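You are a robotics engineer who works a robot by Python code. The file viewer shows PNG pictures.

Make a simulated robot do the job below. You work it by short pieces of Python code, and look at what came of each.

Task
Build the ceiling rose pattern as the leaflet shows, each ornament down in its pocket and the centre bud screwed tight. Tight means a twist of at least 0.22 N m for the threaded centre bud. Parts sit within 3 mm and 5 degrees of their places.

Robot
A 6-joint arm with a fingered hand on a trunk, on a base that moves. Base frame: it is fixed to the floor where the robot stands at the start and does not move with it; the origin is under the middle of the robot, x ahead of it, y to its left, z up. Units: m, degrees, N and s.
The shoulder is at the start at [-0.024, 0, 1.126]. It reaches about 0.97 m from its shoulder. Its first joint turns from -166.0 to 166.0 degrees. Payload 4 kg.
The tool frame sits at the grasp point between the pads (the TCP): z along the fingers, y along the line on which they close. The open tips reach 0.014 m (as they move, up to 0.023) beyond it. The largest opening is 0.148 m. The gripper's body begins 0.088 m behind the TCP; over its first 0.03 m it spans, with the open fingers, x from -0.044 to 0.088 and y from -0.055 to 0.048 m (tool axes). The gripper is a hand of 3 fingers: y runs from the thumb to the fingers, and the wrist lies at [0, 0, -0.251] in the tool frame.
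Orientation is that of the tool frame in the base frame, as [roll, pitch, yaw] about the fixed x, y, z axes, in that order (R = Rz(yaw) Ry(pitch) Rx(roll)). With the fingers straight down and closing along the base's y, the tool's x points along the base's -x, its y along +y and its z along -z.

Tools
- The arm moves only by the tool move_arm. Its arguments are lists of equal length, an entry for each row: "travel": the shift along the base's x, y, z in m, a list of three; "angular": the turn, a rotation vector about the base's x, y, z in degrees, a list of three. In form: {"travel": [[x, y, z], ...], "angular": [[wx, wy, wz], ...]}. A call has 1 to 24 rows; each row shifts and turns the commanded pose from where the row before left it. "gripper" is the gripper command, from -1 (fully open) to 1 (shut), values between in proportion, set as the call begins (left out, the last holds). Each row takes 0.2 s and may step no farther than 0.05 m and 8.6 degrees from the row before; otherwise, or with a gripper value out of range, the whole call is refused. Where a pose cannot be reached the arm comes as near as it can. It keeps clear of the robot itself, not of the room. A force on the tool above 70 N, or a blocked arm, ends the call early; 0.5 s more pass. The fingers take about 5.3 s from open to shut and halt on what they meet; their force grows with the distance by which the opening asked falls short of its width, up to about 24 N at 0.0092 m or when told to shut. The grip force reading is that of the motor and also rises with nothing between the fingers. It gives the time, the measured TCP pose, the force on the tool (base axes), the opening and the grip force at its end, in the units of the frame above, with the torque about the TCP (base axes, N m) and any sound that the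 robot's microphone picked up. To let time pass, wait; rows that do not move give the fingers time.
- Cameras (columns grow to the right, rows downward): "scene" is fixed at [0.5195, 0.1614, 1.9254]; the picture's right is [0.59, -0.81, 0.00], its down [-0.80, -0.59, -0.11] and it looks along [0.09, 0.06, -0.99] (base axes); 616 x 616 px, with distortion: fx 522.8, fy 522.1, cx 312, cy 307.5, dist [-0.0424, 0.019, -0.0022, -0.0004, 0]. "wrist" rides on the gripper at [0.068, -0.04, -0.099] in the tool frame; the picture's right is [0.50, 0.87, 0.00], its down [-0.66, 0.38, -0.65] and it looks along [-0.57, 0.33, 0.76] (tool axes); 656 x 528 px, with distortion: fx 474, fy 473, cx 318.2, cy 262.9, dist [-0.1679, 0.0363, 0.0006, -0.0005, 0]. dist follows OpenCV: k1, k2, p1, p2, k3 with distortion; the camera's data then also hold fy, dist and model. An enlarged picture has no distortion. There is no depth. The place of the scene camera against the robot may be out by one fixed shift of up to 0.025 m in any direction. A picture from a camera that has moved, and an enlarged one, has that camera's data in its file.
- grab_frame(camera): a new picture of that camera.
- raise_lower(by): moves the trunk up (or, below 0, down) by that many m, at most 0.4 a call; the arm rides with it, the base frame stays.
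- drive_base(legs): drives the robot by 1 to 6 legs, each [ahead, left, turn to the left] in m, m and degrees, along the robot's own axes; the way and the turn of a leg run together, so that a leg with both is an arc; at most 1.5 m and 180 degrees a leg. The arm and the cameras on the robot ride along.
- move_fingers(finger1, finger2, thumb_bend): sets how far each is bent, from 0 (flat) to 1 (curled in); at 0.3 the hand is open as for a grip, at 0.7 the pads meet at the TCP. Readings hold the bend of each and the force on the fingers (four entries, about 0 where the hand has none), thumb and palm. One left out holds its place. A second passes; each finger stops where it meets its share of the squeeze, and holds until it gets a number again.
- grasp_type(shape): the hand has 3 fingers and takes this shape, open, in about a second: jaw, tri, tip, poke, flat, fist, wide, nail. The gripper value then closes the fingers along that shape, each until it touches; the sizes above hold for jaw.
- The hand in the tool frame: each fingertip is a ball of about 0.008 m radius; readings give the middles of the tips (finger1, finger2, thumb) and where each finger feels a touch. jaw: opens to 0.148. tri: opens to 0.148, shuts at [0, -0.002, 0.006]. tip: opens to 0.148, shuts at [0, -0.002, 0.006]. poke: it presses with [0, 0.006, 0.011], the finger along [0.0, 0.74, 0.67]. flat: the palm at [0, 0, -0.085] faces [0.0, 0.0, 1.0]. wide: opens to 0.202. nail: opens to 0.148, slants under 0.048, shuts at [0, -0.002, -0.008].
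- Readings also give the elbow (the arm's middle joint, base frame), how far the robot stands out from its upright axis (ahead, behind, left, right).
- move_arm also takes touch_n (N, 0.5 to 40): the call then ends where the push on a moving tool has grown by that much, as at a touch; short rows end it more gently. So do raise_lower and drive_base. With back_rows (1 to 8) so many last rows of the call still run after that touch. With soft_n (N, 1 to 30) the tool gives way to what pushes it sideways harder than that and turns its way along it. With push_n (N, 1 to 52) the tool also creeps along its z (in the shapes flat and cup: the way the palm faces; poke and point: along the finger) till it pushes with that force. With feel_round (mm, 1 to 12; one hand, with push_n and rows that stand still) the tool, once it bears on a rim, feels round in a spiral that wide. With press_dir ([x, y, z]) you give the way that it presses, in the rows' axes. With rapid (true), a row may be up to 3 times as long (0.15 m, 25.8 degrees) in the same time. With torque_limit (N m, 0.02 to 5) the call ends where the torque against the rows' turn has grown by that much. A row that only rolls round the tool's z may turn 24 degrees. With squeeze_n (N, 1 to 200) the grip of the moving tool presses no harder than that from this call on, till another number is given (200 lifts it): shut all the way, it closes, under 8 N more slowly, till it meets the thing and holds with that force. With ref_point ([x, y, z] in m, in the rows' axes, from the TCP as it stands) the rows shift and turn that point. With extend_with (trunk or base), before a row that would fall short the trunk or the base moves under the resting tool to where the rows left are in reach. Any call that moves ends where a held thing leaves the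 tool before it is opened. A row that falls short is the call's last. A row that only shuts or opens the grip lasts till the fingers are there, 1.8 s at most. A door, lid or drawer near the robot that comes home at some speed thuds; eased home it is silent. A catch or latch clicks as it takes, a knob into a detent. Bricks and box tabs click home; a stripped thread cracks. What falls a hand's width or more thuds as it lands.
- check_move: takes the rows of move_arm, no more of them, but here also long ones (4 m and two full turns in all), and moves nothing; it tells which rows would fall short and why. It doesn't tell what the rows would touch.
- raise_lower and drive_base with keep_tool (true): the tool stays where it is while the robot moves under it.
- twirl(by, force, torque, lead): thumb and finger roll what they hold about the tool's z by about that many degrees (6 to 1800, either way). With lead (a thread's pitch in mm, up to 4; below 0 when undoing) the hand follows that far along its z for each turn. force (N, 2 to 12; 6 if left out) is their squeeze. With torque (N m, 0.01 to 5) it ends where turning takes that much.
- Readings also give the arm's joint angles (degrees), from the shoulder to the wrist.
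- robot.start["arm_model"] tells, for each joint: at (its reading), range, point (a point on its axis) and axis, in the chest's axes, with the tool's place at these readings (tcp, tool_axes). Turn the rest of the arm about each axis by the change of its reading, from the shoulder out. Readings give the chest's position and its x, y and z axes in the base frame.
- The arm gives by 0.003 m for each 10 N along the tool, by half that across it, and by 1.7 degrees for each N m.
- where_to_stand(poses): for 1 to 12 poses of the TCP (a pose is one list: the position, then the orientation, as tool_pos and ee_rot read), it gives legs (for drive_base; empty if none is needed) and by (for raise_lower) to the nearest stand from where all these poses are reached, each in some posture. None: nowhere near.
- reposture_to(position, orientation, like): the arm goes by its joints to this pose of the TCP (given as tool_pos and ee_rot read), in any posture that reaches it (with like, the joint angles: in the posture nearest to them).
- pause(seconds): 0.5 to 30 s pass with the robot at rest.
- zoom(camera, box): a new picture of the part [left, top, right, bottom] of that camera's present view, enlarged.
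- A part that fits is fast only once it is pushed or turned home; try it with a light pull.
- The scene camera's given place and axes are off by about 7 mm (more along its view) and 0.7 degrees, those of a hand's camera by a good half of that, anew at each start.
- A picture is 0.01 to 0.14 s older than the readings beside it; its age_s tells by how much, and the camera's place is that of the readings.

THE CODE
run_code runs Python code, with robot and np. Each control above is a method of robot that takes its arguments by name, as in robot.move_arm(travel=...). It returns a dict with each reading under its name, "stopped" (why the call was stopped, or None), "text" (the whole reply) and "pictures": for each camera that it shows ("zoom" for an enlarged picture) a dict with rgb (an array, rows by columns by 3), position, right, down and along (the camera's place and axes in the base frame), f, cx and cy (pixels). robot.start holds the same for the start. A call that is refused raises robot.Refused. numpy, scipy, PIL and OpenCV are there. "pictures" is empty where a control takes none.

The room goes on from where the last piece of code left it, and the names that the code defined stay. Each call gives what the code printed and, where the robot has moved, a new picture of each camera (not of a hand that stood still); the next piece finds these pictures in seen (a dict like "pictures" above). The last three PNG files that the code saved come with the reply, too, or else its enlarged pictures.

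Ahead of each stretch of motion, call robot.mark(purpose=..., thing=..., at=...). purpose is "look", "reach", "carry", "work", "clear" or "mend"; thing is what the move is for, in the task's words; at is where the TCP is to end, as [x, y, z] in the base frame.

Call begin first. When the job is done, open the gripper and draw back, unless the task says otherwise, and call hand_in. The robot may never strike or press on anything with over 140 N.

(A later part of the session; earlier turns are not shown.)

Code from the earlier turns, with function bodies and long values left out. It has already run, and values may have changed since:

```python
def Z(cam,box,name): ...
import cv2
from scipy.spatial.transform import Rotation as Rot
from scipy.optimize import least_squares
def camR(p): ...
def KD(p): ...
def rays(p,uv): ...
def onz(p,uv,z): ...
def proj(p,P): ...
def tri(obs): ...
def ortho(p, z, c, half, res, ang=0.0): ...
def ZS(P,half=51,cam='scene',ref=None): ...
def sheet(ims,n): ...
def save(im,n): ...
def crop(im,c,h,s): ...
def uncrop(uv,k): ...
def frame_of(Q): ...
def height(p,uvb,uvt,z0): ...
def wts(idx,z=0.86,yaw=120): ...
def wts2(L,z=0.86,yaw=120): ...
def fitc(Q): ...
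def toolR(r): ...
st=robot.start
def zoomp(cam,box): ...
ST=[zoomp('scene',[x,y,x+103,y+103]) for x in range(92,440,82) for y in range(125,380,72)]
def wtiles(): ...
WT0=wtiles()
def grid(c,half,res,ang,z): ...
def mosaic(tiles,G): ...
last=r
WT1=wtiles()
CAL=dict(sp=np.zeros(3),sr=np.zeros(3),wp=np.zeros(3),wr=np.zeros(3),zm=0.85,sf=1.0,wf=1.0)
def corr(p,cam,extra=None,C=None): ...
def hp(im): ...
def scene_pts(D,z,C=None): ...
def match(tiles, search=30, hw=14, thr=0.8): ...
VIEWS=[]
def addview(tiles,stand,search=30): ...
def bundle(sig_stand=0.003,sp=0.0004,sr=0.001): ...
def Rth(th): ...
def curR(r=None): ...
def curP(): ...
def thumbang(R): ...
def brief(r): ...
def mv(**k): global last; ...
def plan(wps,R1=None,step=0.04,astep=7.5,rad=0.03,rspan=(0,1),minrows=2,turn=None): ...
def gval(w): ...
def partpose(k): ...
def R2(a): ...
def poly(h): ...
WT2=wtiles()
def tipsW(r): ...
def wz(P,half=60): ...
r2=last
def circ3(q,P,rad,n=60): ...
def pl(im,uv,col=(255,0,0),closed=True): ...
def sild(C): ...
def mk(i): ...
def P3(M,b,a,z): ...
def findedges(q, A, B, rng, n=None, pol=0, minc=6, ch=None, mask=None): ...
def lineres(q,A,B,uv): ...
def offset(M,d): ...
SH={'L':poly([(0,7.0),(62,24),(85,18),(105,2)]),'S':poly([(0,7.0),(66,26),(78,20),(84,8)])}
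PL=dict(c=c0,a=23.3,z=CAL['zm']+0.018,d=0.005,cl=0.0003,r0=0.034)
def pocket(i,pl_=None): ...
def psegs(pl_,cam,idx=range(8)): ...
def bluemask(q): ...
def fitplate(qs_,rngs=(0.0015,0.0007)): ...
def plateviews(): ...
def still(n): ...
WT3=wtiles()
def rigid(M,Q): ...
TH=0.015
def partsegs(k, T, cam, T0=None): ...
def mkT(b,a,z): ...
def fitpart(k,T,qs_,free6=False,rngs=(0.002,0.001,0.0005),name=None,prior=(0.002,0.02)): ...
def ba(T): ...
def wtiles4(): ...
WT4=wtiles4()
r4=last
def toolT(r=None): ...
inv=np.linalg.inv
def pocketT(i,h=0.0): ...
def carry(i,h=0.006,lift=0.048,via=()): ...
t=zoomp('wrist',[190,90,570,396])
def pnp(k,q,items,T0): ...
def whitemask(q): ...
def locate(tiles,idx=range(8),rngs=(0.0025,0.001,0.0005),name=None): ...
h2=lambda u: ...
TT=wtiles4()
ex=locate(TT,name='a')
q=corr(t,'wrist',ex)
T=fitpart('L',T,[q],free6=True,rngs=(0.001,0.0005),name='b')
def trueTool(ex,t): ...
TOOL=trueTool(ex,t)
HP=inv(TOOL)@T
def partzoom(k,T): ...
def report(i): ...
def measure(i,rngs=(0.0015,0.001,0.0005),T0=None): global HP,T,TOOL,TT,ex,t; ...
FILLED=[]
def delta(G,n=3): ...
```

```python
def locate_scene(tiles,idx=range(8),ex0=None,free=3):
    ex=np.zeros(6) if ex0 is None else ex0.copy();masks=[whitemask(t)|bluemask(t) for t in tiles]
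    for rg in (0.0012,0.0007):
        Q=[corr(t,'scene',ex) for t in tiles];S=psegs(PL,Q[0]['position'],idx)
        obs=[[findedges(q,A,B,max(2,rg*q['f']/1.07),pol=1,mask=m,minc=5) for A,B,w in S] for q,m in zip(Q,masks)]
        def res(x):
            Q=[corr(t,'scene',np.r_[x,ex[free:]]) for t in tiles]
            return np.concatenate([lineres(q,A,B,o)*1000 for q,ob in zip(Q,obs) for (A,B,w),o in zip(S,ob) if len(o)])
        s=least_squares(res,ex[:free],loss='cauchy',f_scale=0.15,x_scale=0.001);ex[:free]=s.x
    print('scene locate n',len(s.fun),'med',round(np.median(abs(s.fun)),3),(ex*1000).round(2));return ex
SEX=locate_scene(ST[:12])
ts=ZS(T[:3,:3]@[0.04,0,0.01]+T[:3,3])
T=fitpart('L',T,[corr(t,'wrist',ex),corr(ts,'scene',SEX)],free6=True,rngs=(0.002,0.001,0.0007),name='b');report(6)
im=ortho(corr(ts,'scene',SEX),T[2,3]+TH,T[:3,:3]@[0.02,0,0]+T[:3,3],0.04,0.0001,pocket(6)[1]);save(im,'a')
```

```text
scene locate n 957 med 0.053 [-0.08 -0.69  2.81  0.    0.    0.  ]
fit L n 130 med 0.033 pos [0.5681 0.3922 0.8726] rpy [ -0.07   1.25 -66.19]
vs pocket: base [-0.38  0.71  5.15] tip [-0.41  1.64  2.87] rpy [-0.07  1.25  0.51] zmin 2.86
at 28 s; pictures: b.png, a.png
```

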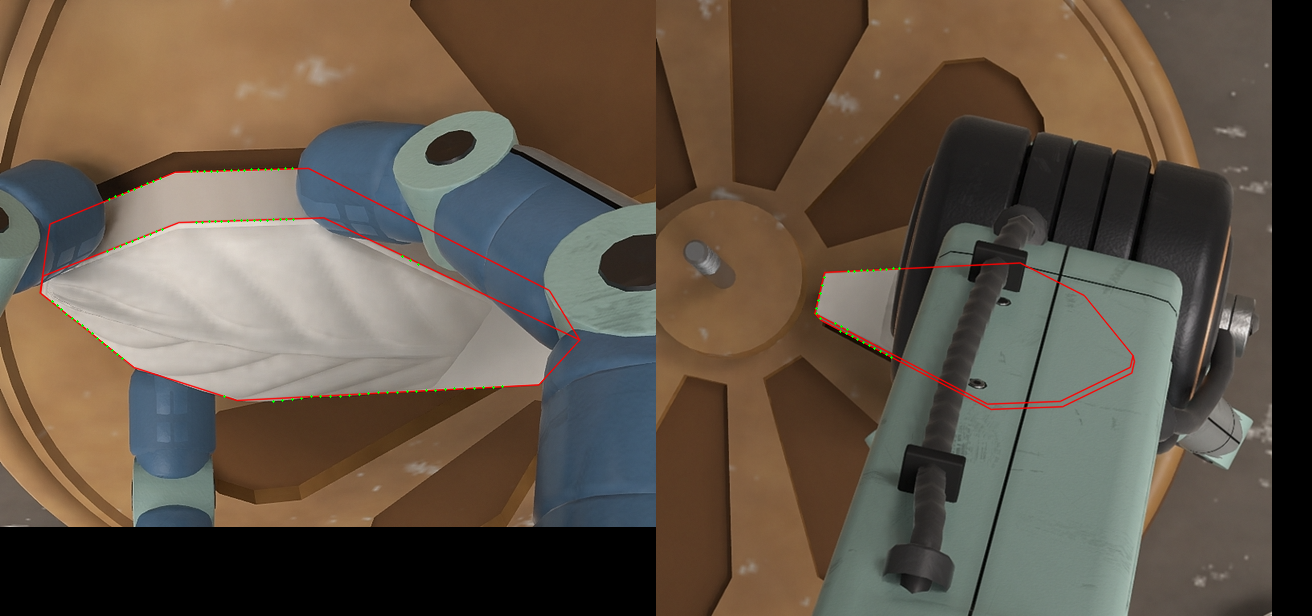

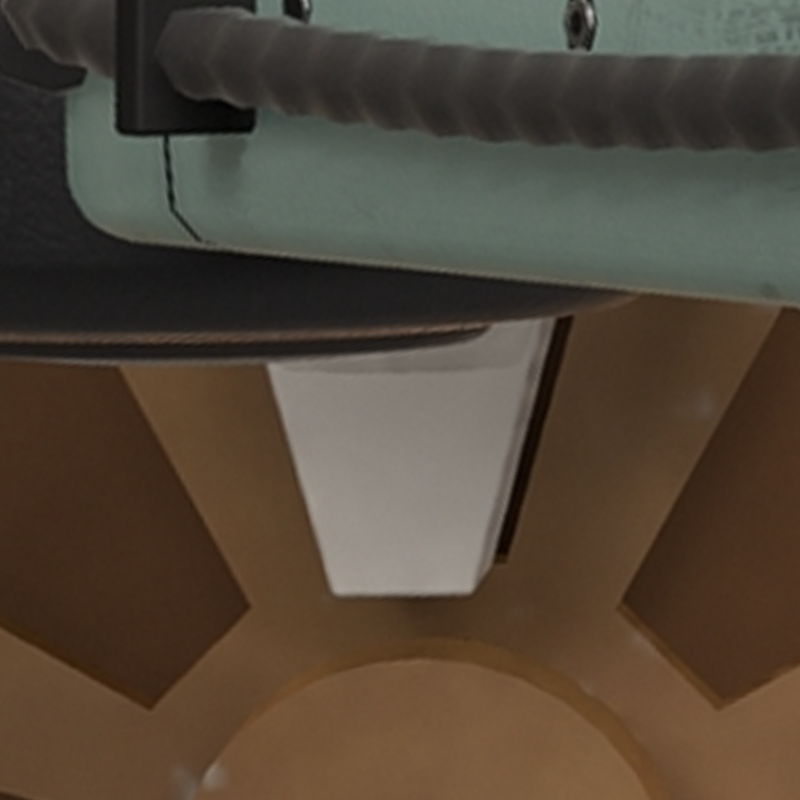

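```python
za1=zoomp('wrist',[205,190,315,279]);za2=zoomp('wrist',[450,235,560,324]);za3=zoomp('wrist',[270,135,380,224]);za4=zoomp('wrist',[290,250,400,339])
save(sheet([z['rgb'] for z in (za1,za2,za3,za4)],2),'a')
def edgereport(k,T,q):
    m=bluemask(q);o=[]
    for A,B,pol in partsegs(k,T,q['position']):
        e=findedges(q,A,B,max(2,0.0007*q['f']/np.linalg.norm(A-q['position'])),pol=-1,mask=m,minc=12 if pol else 6)
        za_,zb_=[(T[:3,:3].T@(X-T[:3,3]))[2]>0.007 for X in (A,B)]
        ty='v' if za_!=zb_ else ('b' if not za_ else ('f' if pol else 'n'))
        if len(e)>2: r_=lineres(q,A,B,e)*1000;o.append('%s%.2f(%.2f)'%(ty,np.median(r_),np.std(r_)))
    print(' '.join(o))
for k,j,tl,T0 in [('L',2,WT2,mkT(*partpose('L3'),CAL['zm'])),('L',3,WT3,mkT([0.6577,0.097],-89.3,CAL['zm'])),('L',4,WT4,mkT([0.6577,0.097],-89.3,CAL['zm'])),('L',1,WT1,mkT(*partpose('L2'),CAL['zm'])),('S',1,WT1,mkT(*partpose('S1'),CAL['zm'])),('S',1,WT1,mkT(*partpose('S2'),CAL['zm'])),('S',2,WT2,mkT(*partpose('S2'),CAL['zm']))]:
    Q=[corr(x,'wrist',VIEWS[j]['ex']) for x in tl]
    T1=fitpart(k,T0,Q);T2=fitpart(k,T1,Q,free6=True,rngs=(0.0007,0.0005))
    q=min(Q,key=lambda q:np.linalg.norm(proj(q,T1[:3,:3]@[0.05,0,0]+T1[:3,3])[0]-[328,264]));edgereport(k,T1,q)
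edgereport('L',T,corr(t,'wrist',ex))
```

```text
fit L n 319 med 0.03 pos [0.5771 0.0706 0.8506] rpy [  0.     0.   -75.73]
fit L n 324 med 0.019 pos [0.5771 0.0706 0.8505] rpy [ -0.36  -0.18 -75.82]
b0.06(0.02) n-0.09(0.02) b0.01(0.01) n-0.07(0.02) b-0.00(0.01) n-0.10(0.02) b0.05(0.00) n0.21(0.10) f0.01(0.02) v0.05(0.00) f-0.04(0.02)
fit L n 241 med 0.05 pos [0.6577 0.0967 0.8506] rpy [  0.     0.   -89.45]
fit L n 247 med 0.022 pos [0.6575 0.0963 0.851 ] rpy [ -0.24  -0.43 -89.87]
b0.10(0.04) n-0.06(0.03) v-0.07(0.00) b0.07(0.02) n-0.13(0.03) b0.01(0.00) n-0.18(0.03) f0.09(0.06) f0.18(0.14) f0.10(0.02)
fit L n 261 med 0.041 pos [0.6575 0.0966 0.8506] rpy [  0.     0.   -89.31]
fit L n 269 med 0.026 pos [0.6574 0.0966 0.8509] rpy [ -0.13  -0.33 -89.66]
b0.11(0.01) n-0.02(0.02) b0.03(0.01) n-0.11(0.03)
fit L n 153 med 0.012 pos [0.6655 0.1014 0.8506] rpy [ 0.    0.   23.29]
fit L n 156 med 0.028 pos [0.6656 0.1015 0.8507] rpy [ 0.56  0.16 23.32]
b-0.00(0.00) n-0.00(0.00) f-0.08(0.00) f-0.05(0.05) f-0.09(0.04) f-0.09(0.00) b-0.00(0.03) n-0.26(0.04) b-0.04(0.07) n-0.16(0.00)
fit S n 120 med 0.075 pos [0.5098 0.1553 0.8506] rpy [ 0.    0.   36.45]
fit S n 123 med 0.016 pos [0.51   0.1556 0.8495] rpy [-0.22  0.23 36.46]
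b-0.05(0.03) n-0.14(0.04) f-0.12(0.00) f-0.11(0.04) f-0.18(0.00) f-0.18(0.04) f-0.11(0.00) f-0.10(0.03) b0.03(0.00) n-0.12(0.00)
fit S n 178 med 0.007 pos [0.7218 0.2235 0.8506] rpy [   0.      0.   -156.72]
fit S n 179 med 0.003 pos [0.7221 0.2237 0.8502] rpy [   0.01    0.06 -156.73]
f-0.08(0.04) b-0.01(0.06) n-0.23(0.07) n-0.12(0.04) f-0.04(0.00) f0.09(0.04)
fit S n 176 med 0.058 pos [0.7219 0.2243 0.8506] rpy [   0.      0.   -156.52]
fit S n 179 med 0.054 pos [0.7216 0.2237 0.8513] rpy [  -0.06    0.16 -156.53]
f0.21(0.20) f0.04(0.00) b-0.04(0.03) n-0.20(0.00) v0.02(0.00) b0.01(0.00) n-0.21(0.02) b0.06(0.00) n-0.09(0.03) b0.06(0.00) n-0.23(0.03) b-0.00(0.03) n-0.09(0.05)
n-0.15(0.00) b-0.01(0.02) n-0.05(0.02) b-0.02(0.00) n-0.04(0.03) f-0.08(0.08) f-0.02(0.16)
at 28 s; pictures: a.png
```

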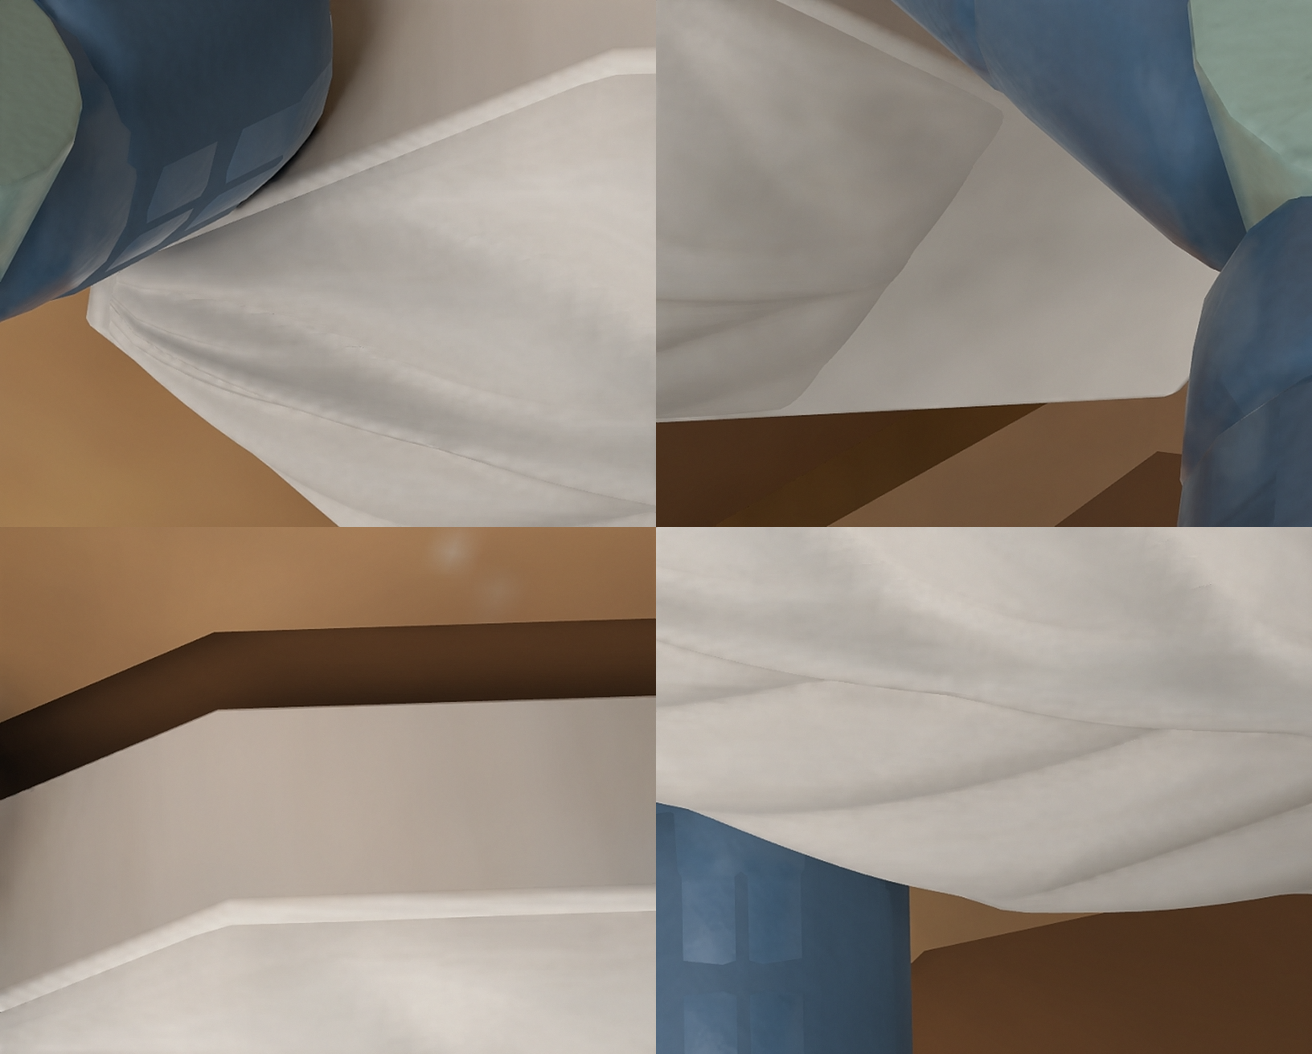

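```python
def partsegs(k,T,cam,T0=None):
    T0=T if T0 is None else T0
    M=SH[k];f=lambda T,z,o=0:np.c_[offset(M,o),np.full(8,z)]@T[:3,:3].T+T[:3,3]
    Bt,Tn,Tf,B0=f(T,0.0),f(T,TH),f(T,TH-0.00016,-0.00016),f(T0,0);S=[];near=[];steep=[]
    for j in range(8):
        E=B0[(j+1)%8]-B0[j];d=(cam[:2]-B0[j,:2])@[E[1],-E[0]]/np.linalg.norm(E[:2]);near.append(d>0);steep.append(-d/(cam[2]-B0[j,2]-TH)<0.55)
    for j in range(8):
        j1=(j+1)%8
        if near[j]: S+=[(Bt[j],Bt[j1],-1),(Tn[j],Tn[j1],0)]
        elif steep[j] or j in(3,7): S.append((Tf[j],Tf[j1],-1))
        elif j==0: S.append((Tf[0],Tf[0]+0.45*(Tf[1]-Tf[0]),-1))
        elif j==6: S.append((Tf[7]+0.45*(Tf[6]-Tf[7]),Tf[7],-1))
        if near[j] and not near[j-1]:S.append((Tn[j],Bt[j],-1))
        if near[j-1] and not near[j]:S.append((Bt[j],Tn[j],-1))
    return S
for k,j,tl,T0 in [('L',3,WT3,mkT([0.6577,0.097],-89.3,CAL['zm'])),('L',4,WT4,mkT([0.6577,0.097],-89.3,CAL['zm']))]:
    Q=[corr(x,'wrist',VIEWS[j]['ex']) for x in tl]
    T1=fitpart(k,T0,Q);T2=fitpart(k,T1,Q,free6=True,rngs=(0.0007,0.0005))
za5=zoomp('wrist',[400,180,510,269])
QQ=[corr(z,'wrist',ex) for z in (t,za1,za2,za3,za5)]
Tw=fitpart('L',T,QQ,free6=True,rngs=(0.0007,0.0004));T_=T;T=Tw;report(6)
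T=fitpart('L',T_,QQ+[corr(ts,'scene',SEX)],free6=True,rngs=(0.0007,0.0004),name='b');report(6)
```

```text
fit L n 209 med 0.011 pos [0.6576 0.0967 0.8506] rpy [  0.     0.   -89.35]
fit L n 212 med 0.01 pos [0.6574 0.0965 0.8511] rpy [  0.04  -0.03 -89.43]
fit L n 227 med 0.022 pos [0.6574 0.0966 0.8506] rpy [  0.     0.   -89.21]
fit L n 234 med 0.013 pos [0.6573 0.0965 0.8511] rpy [  0.12  -0.12 -89.46]
fit L n 207 med 0.022 pos [0.5681 0.3925 0.8726] rpy [  0.31   1.65 -65.92]
vs pocket: base [-0.67  0.86  5.18] tip [-0.72  2.27  2.16] rpy [0.31 1.65 0.77] zmin 2.15
fit L n 237 med 0.031 pos [0.568  0.3925 0.8728] rpy [  0.08   1.79 -65.83]
vs pocket: base [-0.72  0.72  5.29] tip [-0.78  2.3   2.01] rpy [0.08 1.79 0.87] zmin 2.0
at 28 s; pictures: b.png
```

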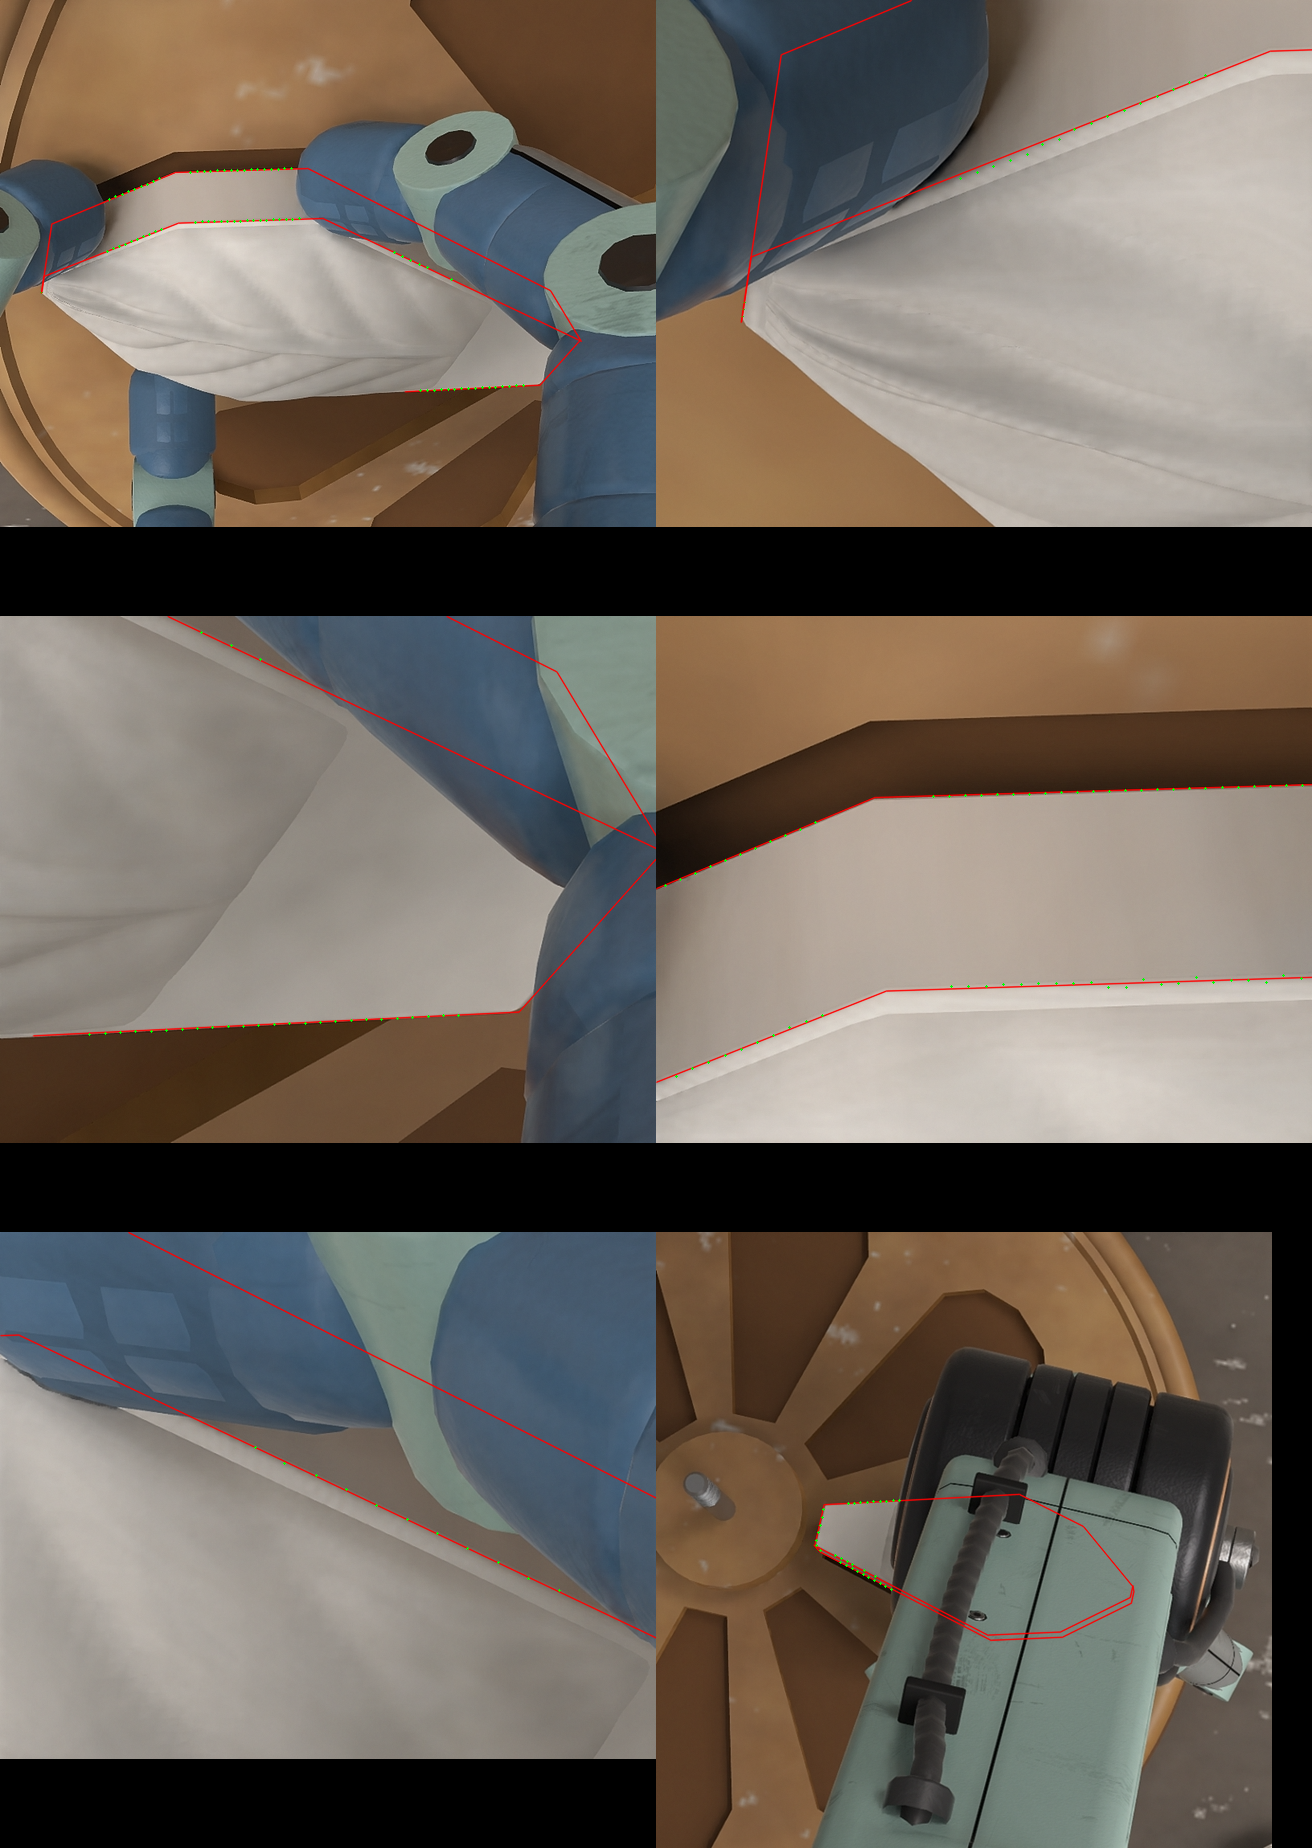

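```python
def avgT(Ts):
    o=np.eye(4);o[:3,:3]=Rot.from_matrix([x[:3,:3] for x in Ts]).mean().as_matrix();o[:3,3]=np.mean([x[:3,3] for x in Ts],0);return o
Tnew=T;T=avgT([T,T_]);BIAS=inv(Tnew)@T;report(6);HP=inv(TOOL)@T
def camT(q):
    o=np.eye(4);o[:3,:3]=camR(q);o[:3,3]=q['position'];return o
CP=inv(camT(corr(t,'wrist',ex)))@T;tprev=t
mv(**delta(pocketT(6,0.001),3));measure(6,rngs=(0.0007,0.0004))
Tf_=T;T=camT(corr(t,'wrist',ex))@CP;report(6)
```

```text
vs pocket: base [-0.55  0.71  5.22] tip [-0.59  1.97  2.44] rpy [0.   1.52 0.69] zmin 2.44
delta mm [-1.53 -0.71 -2.07] deg [-1.39 -0.61 -0.69]
t 28.5 pos [0.5967, 0.3154, 0.8857] rot [175.3, 1.7, -172.7] F [0.0, -0.3, -0.1] T [-0.05, 0.01, 0.03] w 0.0459 gf 10.0
  bend [0.57, 0.58, 0.59] ff [9.2, 10.2, 0.0, 0.0, 1.9, 0.1] tips [[0.029, 0.0134, 0.0051], [-0.028, 0.0127, 0.0049], [0.0009, -0.0244, 0.0042]] q [-9.7, 29.6, 0.0, 109.1, 4.7, 30.5, -70.9] stop None
  > touch: [[0.0241, 0.0136, 0.0047], [-0.0232, 0.0133, 0.0052], [-0.0043, -0.0183, 0.0041]]
  > stops so far: 1
locate n 177 med 0.011 [-2.05 -1.15  0.47 -0.11  0.56 -0.24]
fit L n 7 med 0.0 pos [0.5677 0.3908 0.8687] rpy [  0.21  -0.07 -66.56]
in-hand change mm [-0.08  0.11  0.11] [-0.05 -0.1   0.07]
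vs pocket: base [ 0.71 -0.19  1.28] tip [0.71 0.05 1.42] rpy [ 0.21 -0.07  0.13] zmin 1.26
vs pocket: base [-0.75  0.99  1.57] tip [-0.75  0.59  1.2 ] rpy [ 0.28  0.2  -0.22] zmin 1.18
at 29 s; pictures: scene, wrist, a.png, b.png
```

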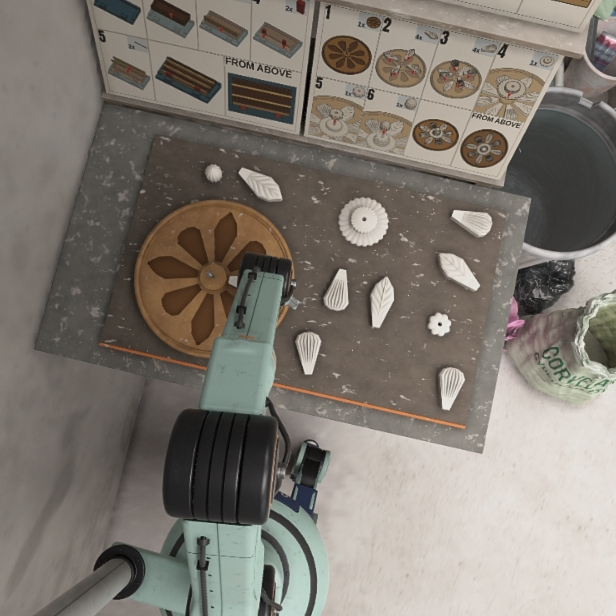

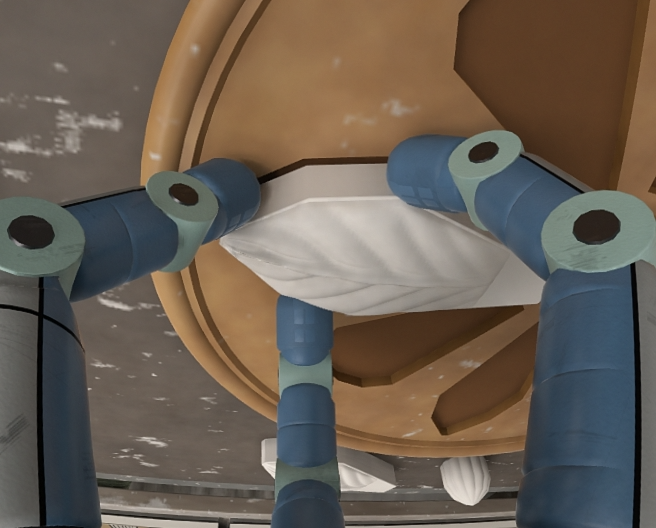

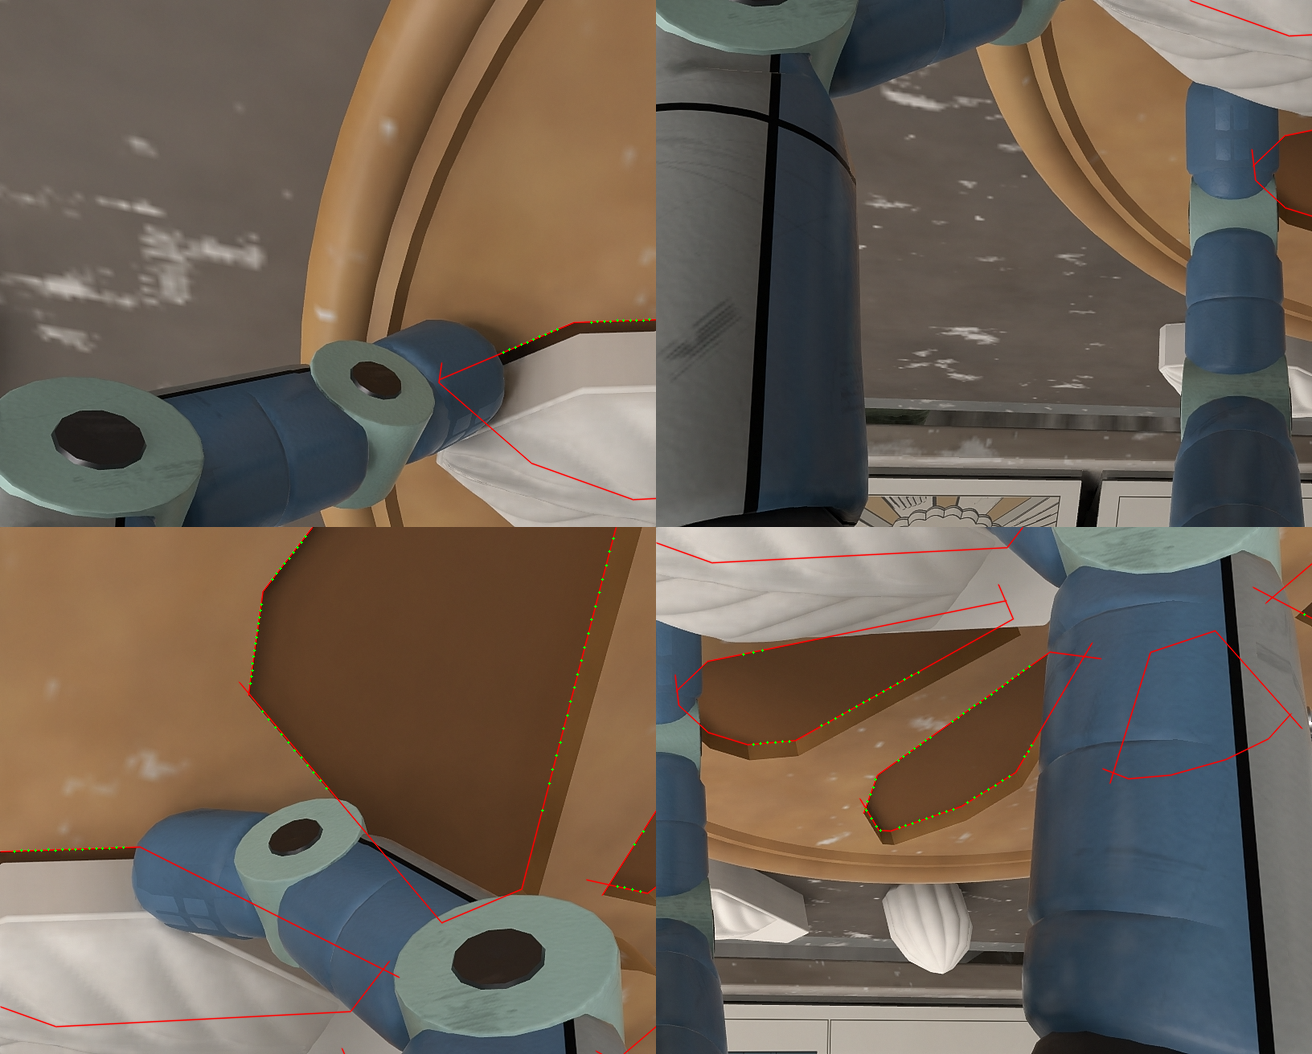

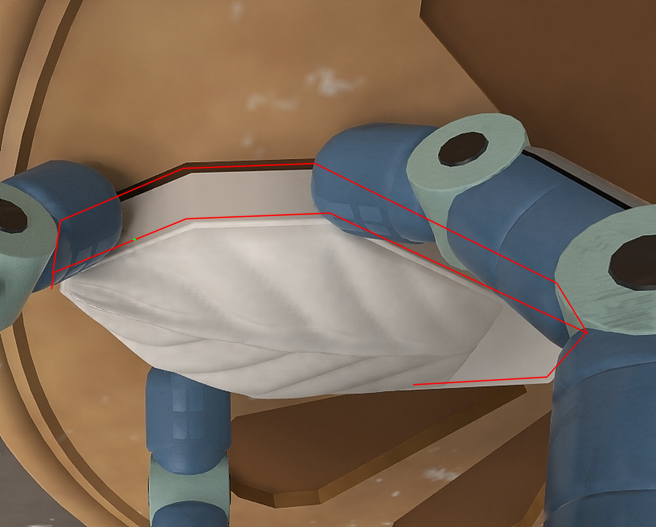

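```python
for rr_,tt_ in ((st,WT0[0]),(r2,WT2[0]),(r4,WT4[0]),(last,TT[0]),(last,last['pictures']['wrist'] if last['pictures'] else TT[0])):
    X=inv(toolT(rr_))@camT(tt_);print(X[:3,3],Rot.from_matrix(X[:3,:3]).as_euler('xyz',degrees=True))
TCg=avgT([inv(toolT(a_))@camT(b_) for a_,b_ in ((st,WT0[0]),(r2,WT2[0]))])
def trueTool(ex,t):
    C=np.eye(4);C[:3,:3]=Rot.from_rotvec(CAL['wr']).as_matrix();C[:3,3]=CAL['wp']
    return camT(corr(t,'wrist',ex))@inv(TCg@C)
TOOL=trueTool(ex,t);HP=inv(TOOL)@T
ts=ZS(T[:3,:3]@[0.04,0,0.01]+T[:3,3])
QQ=[corr(z,'wrist',ex) for z in [t]+[zoomp('wrist',b_) for b_ in ([205,190,315,279],[450,235,560,324],[270,135,380,224],[400,180,510,269])]]
T=fitpart('L',T,QQ+[corr(ts,'scene',SEX)],free6=True,rngs=(0.001,0.0007,0.0004))@BIAS;report(6);print(TOOL[:3,3])
save(sheet([QQ[3]['rgb'],ts['rgb']],2),'a')
```

```text
[ 0.0683 -0.0399 -0.0993] [-40.7529   0.0201  60.1414]
[ 0.068  -0.0402 -0.0995] [-40.8825   0.0117  60.0099]
[ 0.0694 -0.0385 -0.1   ] [-40.7262  -0.1881  59.9733]
[ 0.0679 -0.039  -0.0992] [-40.8119  -0.0153  60.1004]
[ 0.0679 -0.039  -0.0992] [-40.8119  -0.0153  60.1004]
fit L n 223 med 0.027 pos [0.5684 0.393  0.8691] rpy [  0.53   0.41 -66.93]
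vs pocket: base [-0.82  1.26  1.59] tip [-0.83  0.5   1.35] rpy [ 0.46  0.13 -0.42] zmin 1.25
[0.5947 0.3152 0.886 ]
at 29 s; pictures: a.png
```

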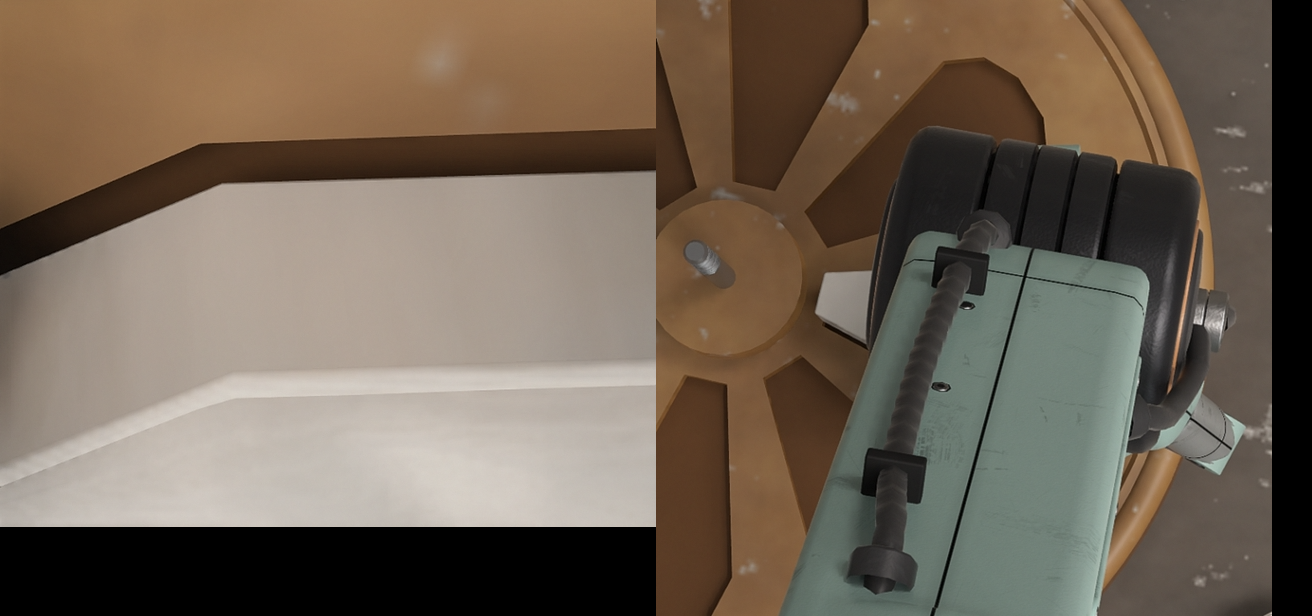

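```python
TCg[:3,3]=[0.0682,-0.0396,-0.0994]
TOOL=trueTool(ex,t);HP=inv(TOOL)@T
def flatdelta(i,h,n=2,yaw=True):
    # shift and yaw only; h: height of the part's middle over the plate
    G=pocketT(i,h);c=np.array([0.052,0,0,1]);da=(ba(G)[1]-ba(T)[1]+180)%360-180 if yaw else 0.0
    Rz=Rot.from_euler('z',da,degrees=True).as_matrix();p=TOOL[:3,3];tr=(G@c)[:3]+Rz@(p-(T@c)[:3])-p
    print('delta mm',(tr*1000).round(2),'yaw',round(da,2));return dict(travel=[(tr/n).tolist()]*n,angular=[[0,0,da/n]]*n)
def quick(i):
    global T,TOOL,ex,TT
    TT=wtiles4();ex=locate(TT,[j for j in range(8) if j not in FILLED],name='a');old=TOOL
    TOOL=trueTool(ex,TT[0]);T=TOOL@HP
    print('moved mm',((TOOL[:3,3]-old[:3,3])*1000).round(2),Rot.from_matrix(TOOL[:3,:3]@old[:3,:3].T).as_rotvec(degrees=True).round(2));report(i)
mv(**flatdelta(6,0.0005));quick(6)
save(sheet([zoomp('wrist',[270,135,380,224])['rgb'],ZS(T[:3,:3]@[0.04,0,0.01]+T[:3,3])['rgb']],2),'a')
```

```text
delta mm [-0.27 -1.06 -0.97] yaw 0.42
t 29.1 pos [0.597, 0.3158, 0.8841] rot [175.3, 1.7, -172.4] F [-0.3, 0.0, 0.1] T [-0.01, 0.04, -0.01] w 0.0471 gf 9.9
  bend [0.57, 0.58, 0.59] ff [9.4, 10.2, 0.1, 0.0, 1.2, 0.1] tips [[0.029, 0.0134, 0.0051], [-0.0275, 0.0144, 0.005], [-0.0007, -0.0243, 0.0022]] q [-9.7, 29.7, 0.0, 109.3, 4.8, 30.3, -71.4] stop None
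  > touch: [[0.0243, 0.0141, 0.0049], [-0.0231, 0.0137, 0.0055], [-0.0043, -0.0188, 0.0039]]
  > stops so far: 1
locate n 151 med 0.008 [-2.21 -1.77  1.04  0.6   1.02 -0.72]
moved mm [-0.74 -0.69 -1.34] [-0.    0.01  0.38]
vs pocket: base [-0.52 -0.24  0.25] tip [-0.52 -0.31  0.  ] rpy [ 0.45  0.14 -0.04] zmin -0.09
at 29 s; pictures: scene, wrist, a.png
```

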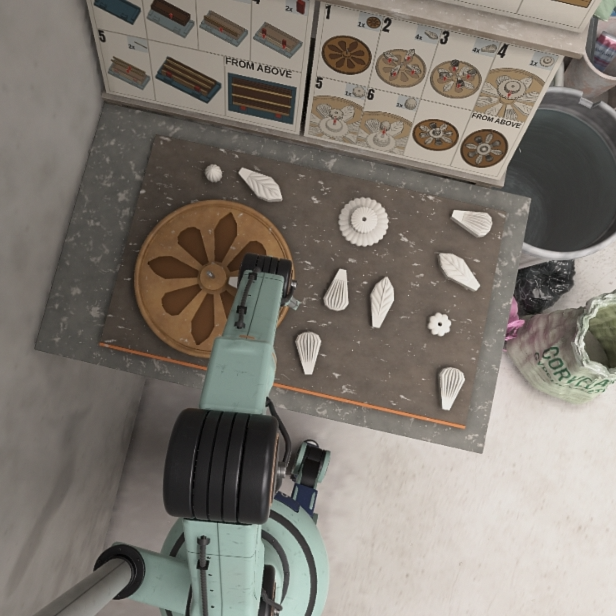

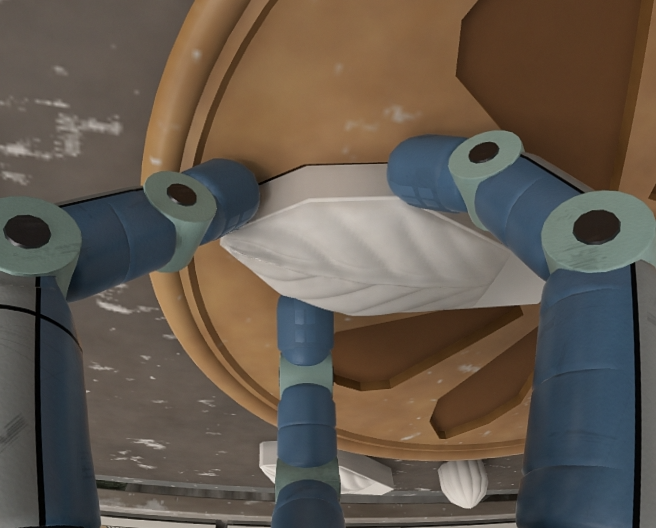

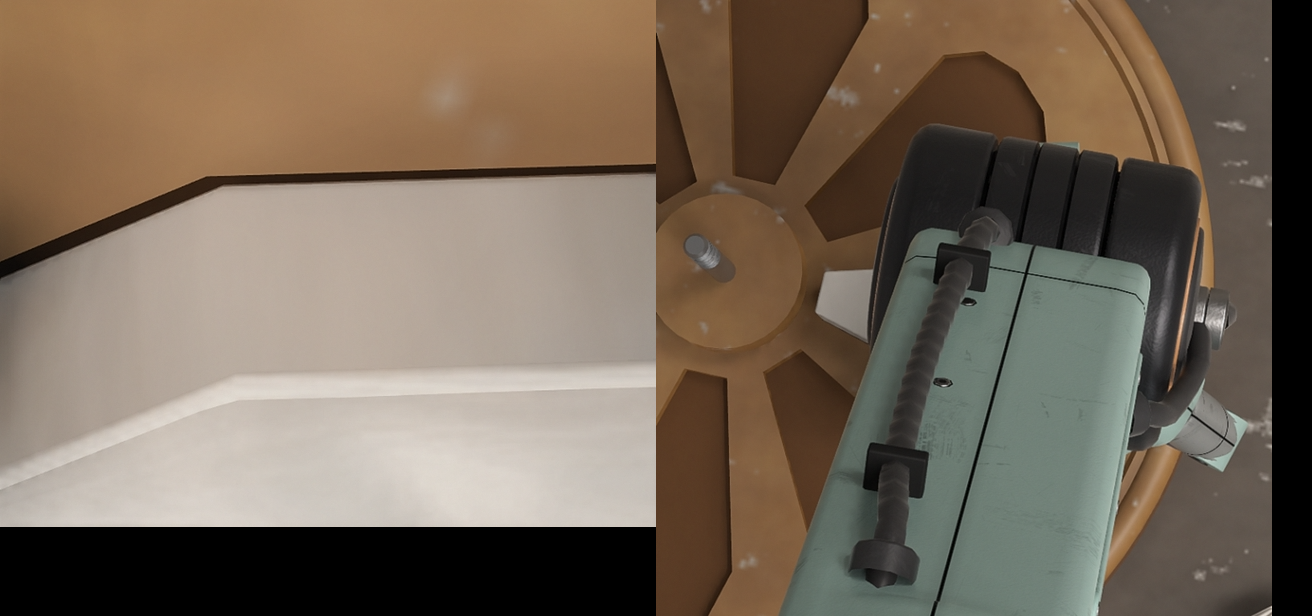

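```python
def pvec(i,dx,dy,dz=0): return [*(R2(pocket(i)[1])@[dx/1000,dy/1000]),dz/1000]
rows=[pvec(6,0.65,0.15,0),[0,0,0]]+[[0,0,-0.001]]*5
mv(travel=rows,angular=[[0,0,0]]*len(rows),touch_n=2.5)
measure(6)
```

```text
t 30.5 pos [0.5959, 0.3134, 0.8833] rot [175.4, 1.7, -172.4] F [-0.1, -0.7, 0.3] T [-0.03, 0.01, -0.02] w 0.0469 gf 9.8
  bend [0.57, 0.58, 0.59] ff [10.2, 10.2, 0.0, 0.1, 1.5, 0.1] tips [[0.0293, 0.0152, 0.0051], [-0.0275, 0.0144, 0.005], [-0.0007, -0.0243, 0.0022]] q [-9.5, 29.8, 0.0, 109.4, 4.9, 30.2, -71.8] stop stopped in row 5: the force on the tool changed by as much as was asked; the commanded pose now lies on the row's line, as far along as the tool got
  > touch: [[0.0232, 0.0146, 0.006], [-0.023, 0.0144, 0.0046], [-0.0026, -0.0197, 0.0056]]
  > stops so far: 1
  > stopped in row 5: the force on the tool changed by as much as was asked; the commanded pose now lies on the row's line, as far along as the tool got
locate n 160 med 0.005 [-2.1  -0.74  0.29 -1.94 -0.56 -2.01]
fit L n 72 med 0.015 pos [0.5714 0.3933 0.8616] rpy [  2.34  -1.23 -67.8 ]
in-hand change mm [-1.17  3.8  -3.61] [ 1.92 -1.4  -1.1 ]
vs pocket: base [-0.14  4.19 -5.85] tip [-0.18  2.15 -3.6 ] rpy [ 2.34 -1.23 -1.11] zmin -6.13
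at 31 s; pictures: scene, wrist, a.png, b.png
```

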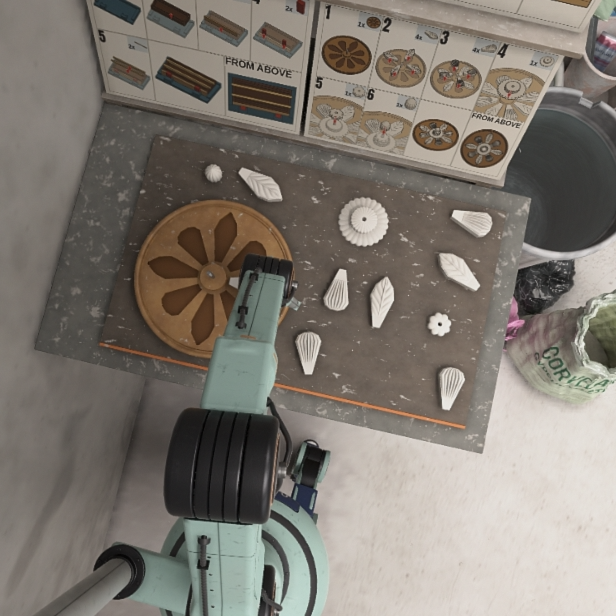

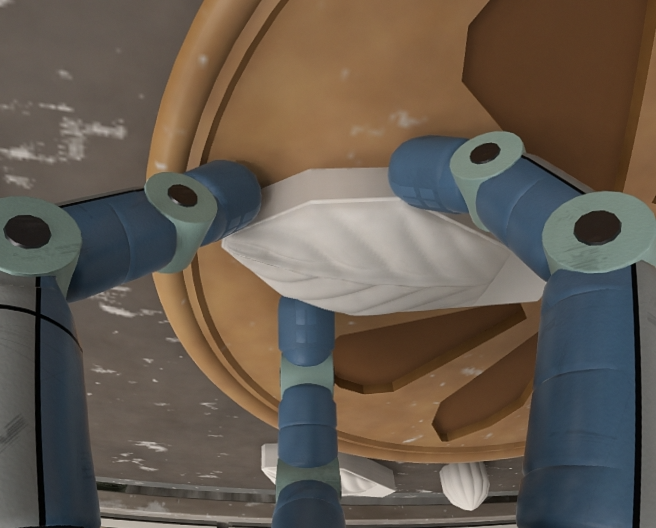

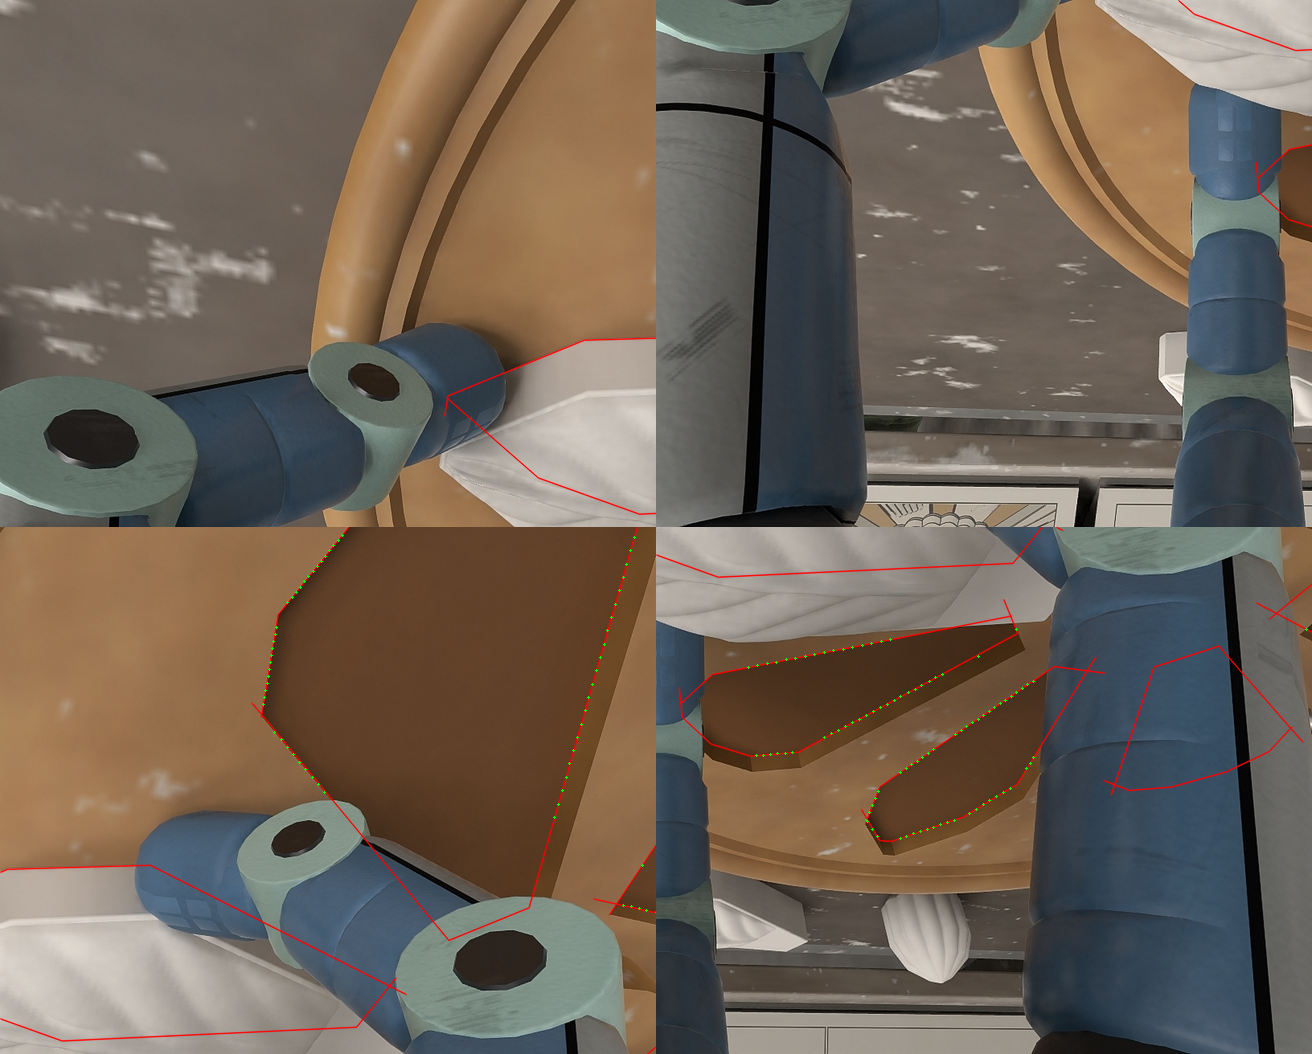

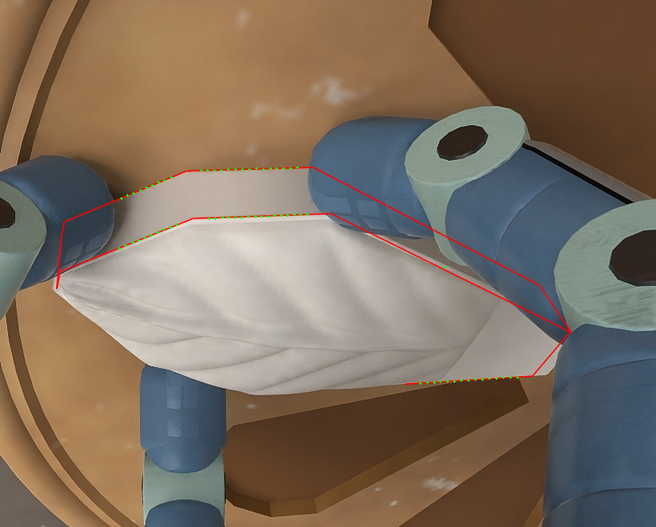

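```python
_ps=partsegs
TOPONLY=False
def partsegs(k,T,cam,T0=None):
    S=_ps(k,T,cam,T0)
    if TOPONLY: S=[s for s in S if min((T[:3,2]@(X-T[:3,3])) for X in s[:2])>0.007]
    return S
T=camT(corr(t,'wrist',ex))@CP;report(6)
print('tips over plate',((np.array(last['fingertips'])@TOOL[:3,:3].T+TOOL[:3,3])[:,2]-PL['z'])*1000)
ts=ZS(T[:3,:3]@[0.04,0,0.01]+T[:3,3])
TOPONLY=True
T=fitpart('L',T,[corr(t,'wrist',ex),corr(ts,'scene',SEX)],free6=True,rngs=(0.001,0.001,0.0007,0.0004),name='b');report(6)
TOPONLY=False
```

```text
vs pocket: base [ 1.09 -1.1  -0.86] tip [ 1.09 -0.69 -1.25] rpy [0.23 0.21 0.22] zmin -1.26
tips over plate [11.3849 13.0313 11.9146]
fit L n 70 med 0.013 pos [0.5672 0.3908 0.8652] rpy [  0.84  -0.33 -65.84]
vs pocket: base [ 0.52 -0.59 -2.27] tip [ 0.51  0.96 -1.66] rpy [ 0.84 -0.33  0.85] zmin -2.37
at 31 s; pictures: b.png
```

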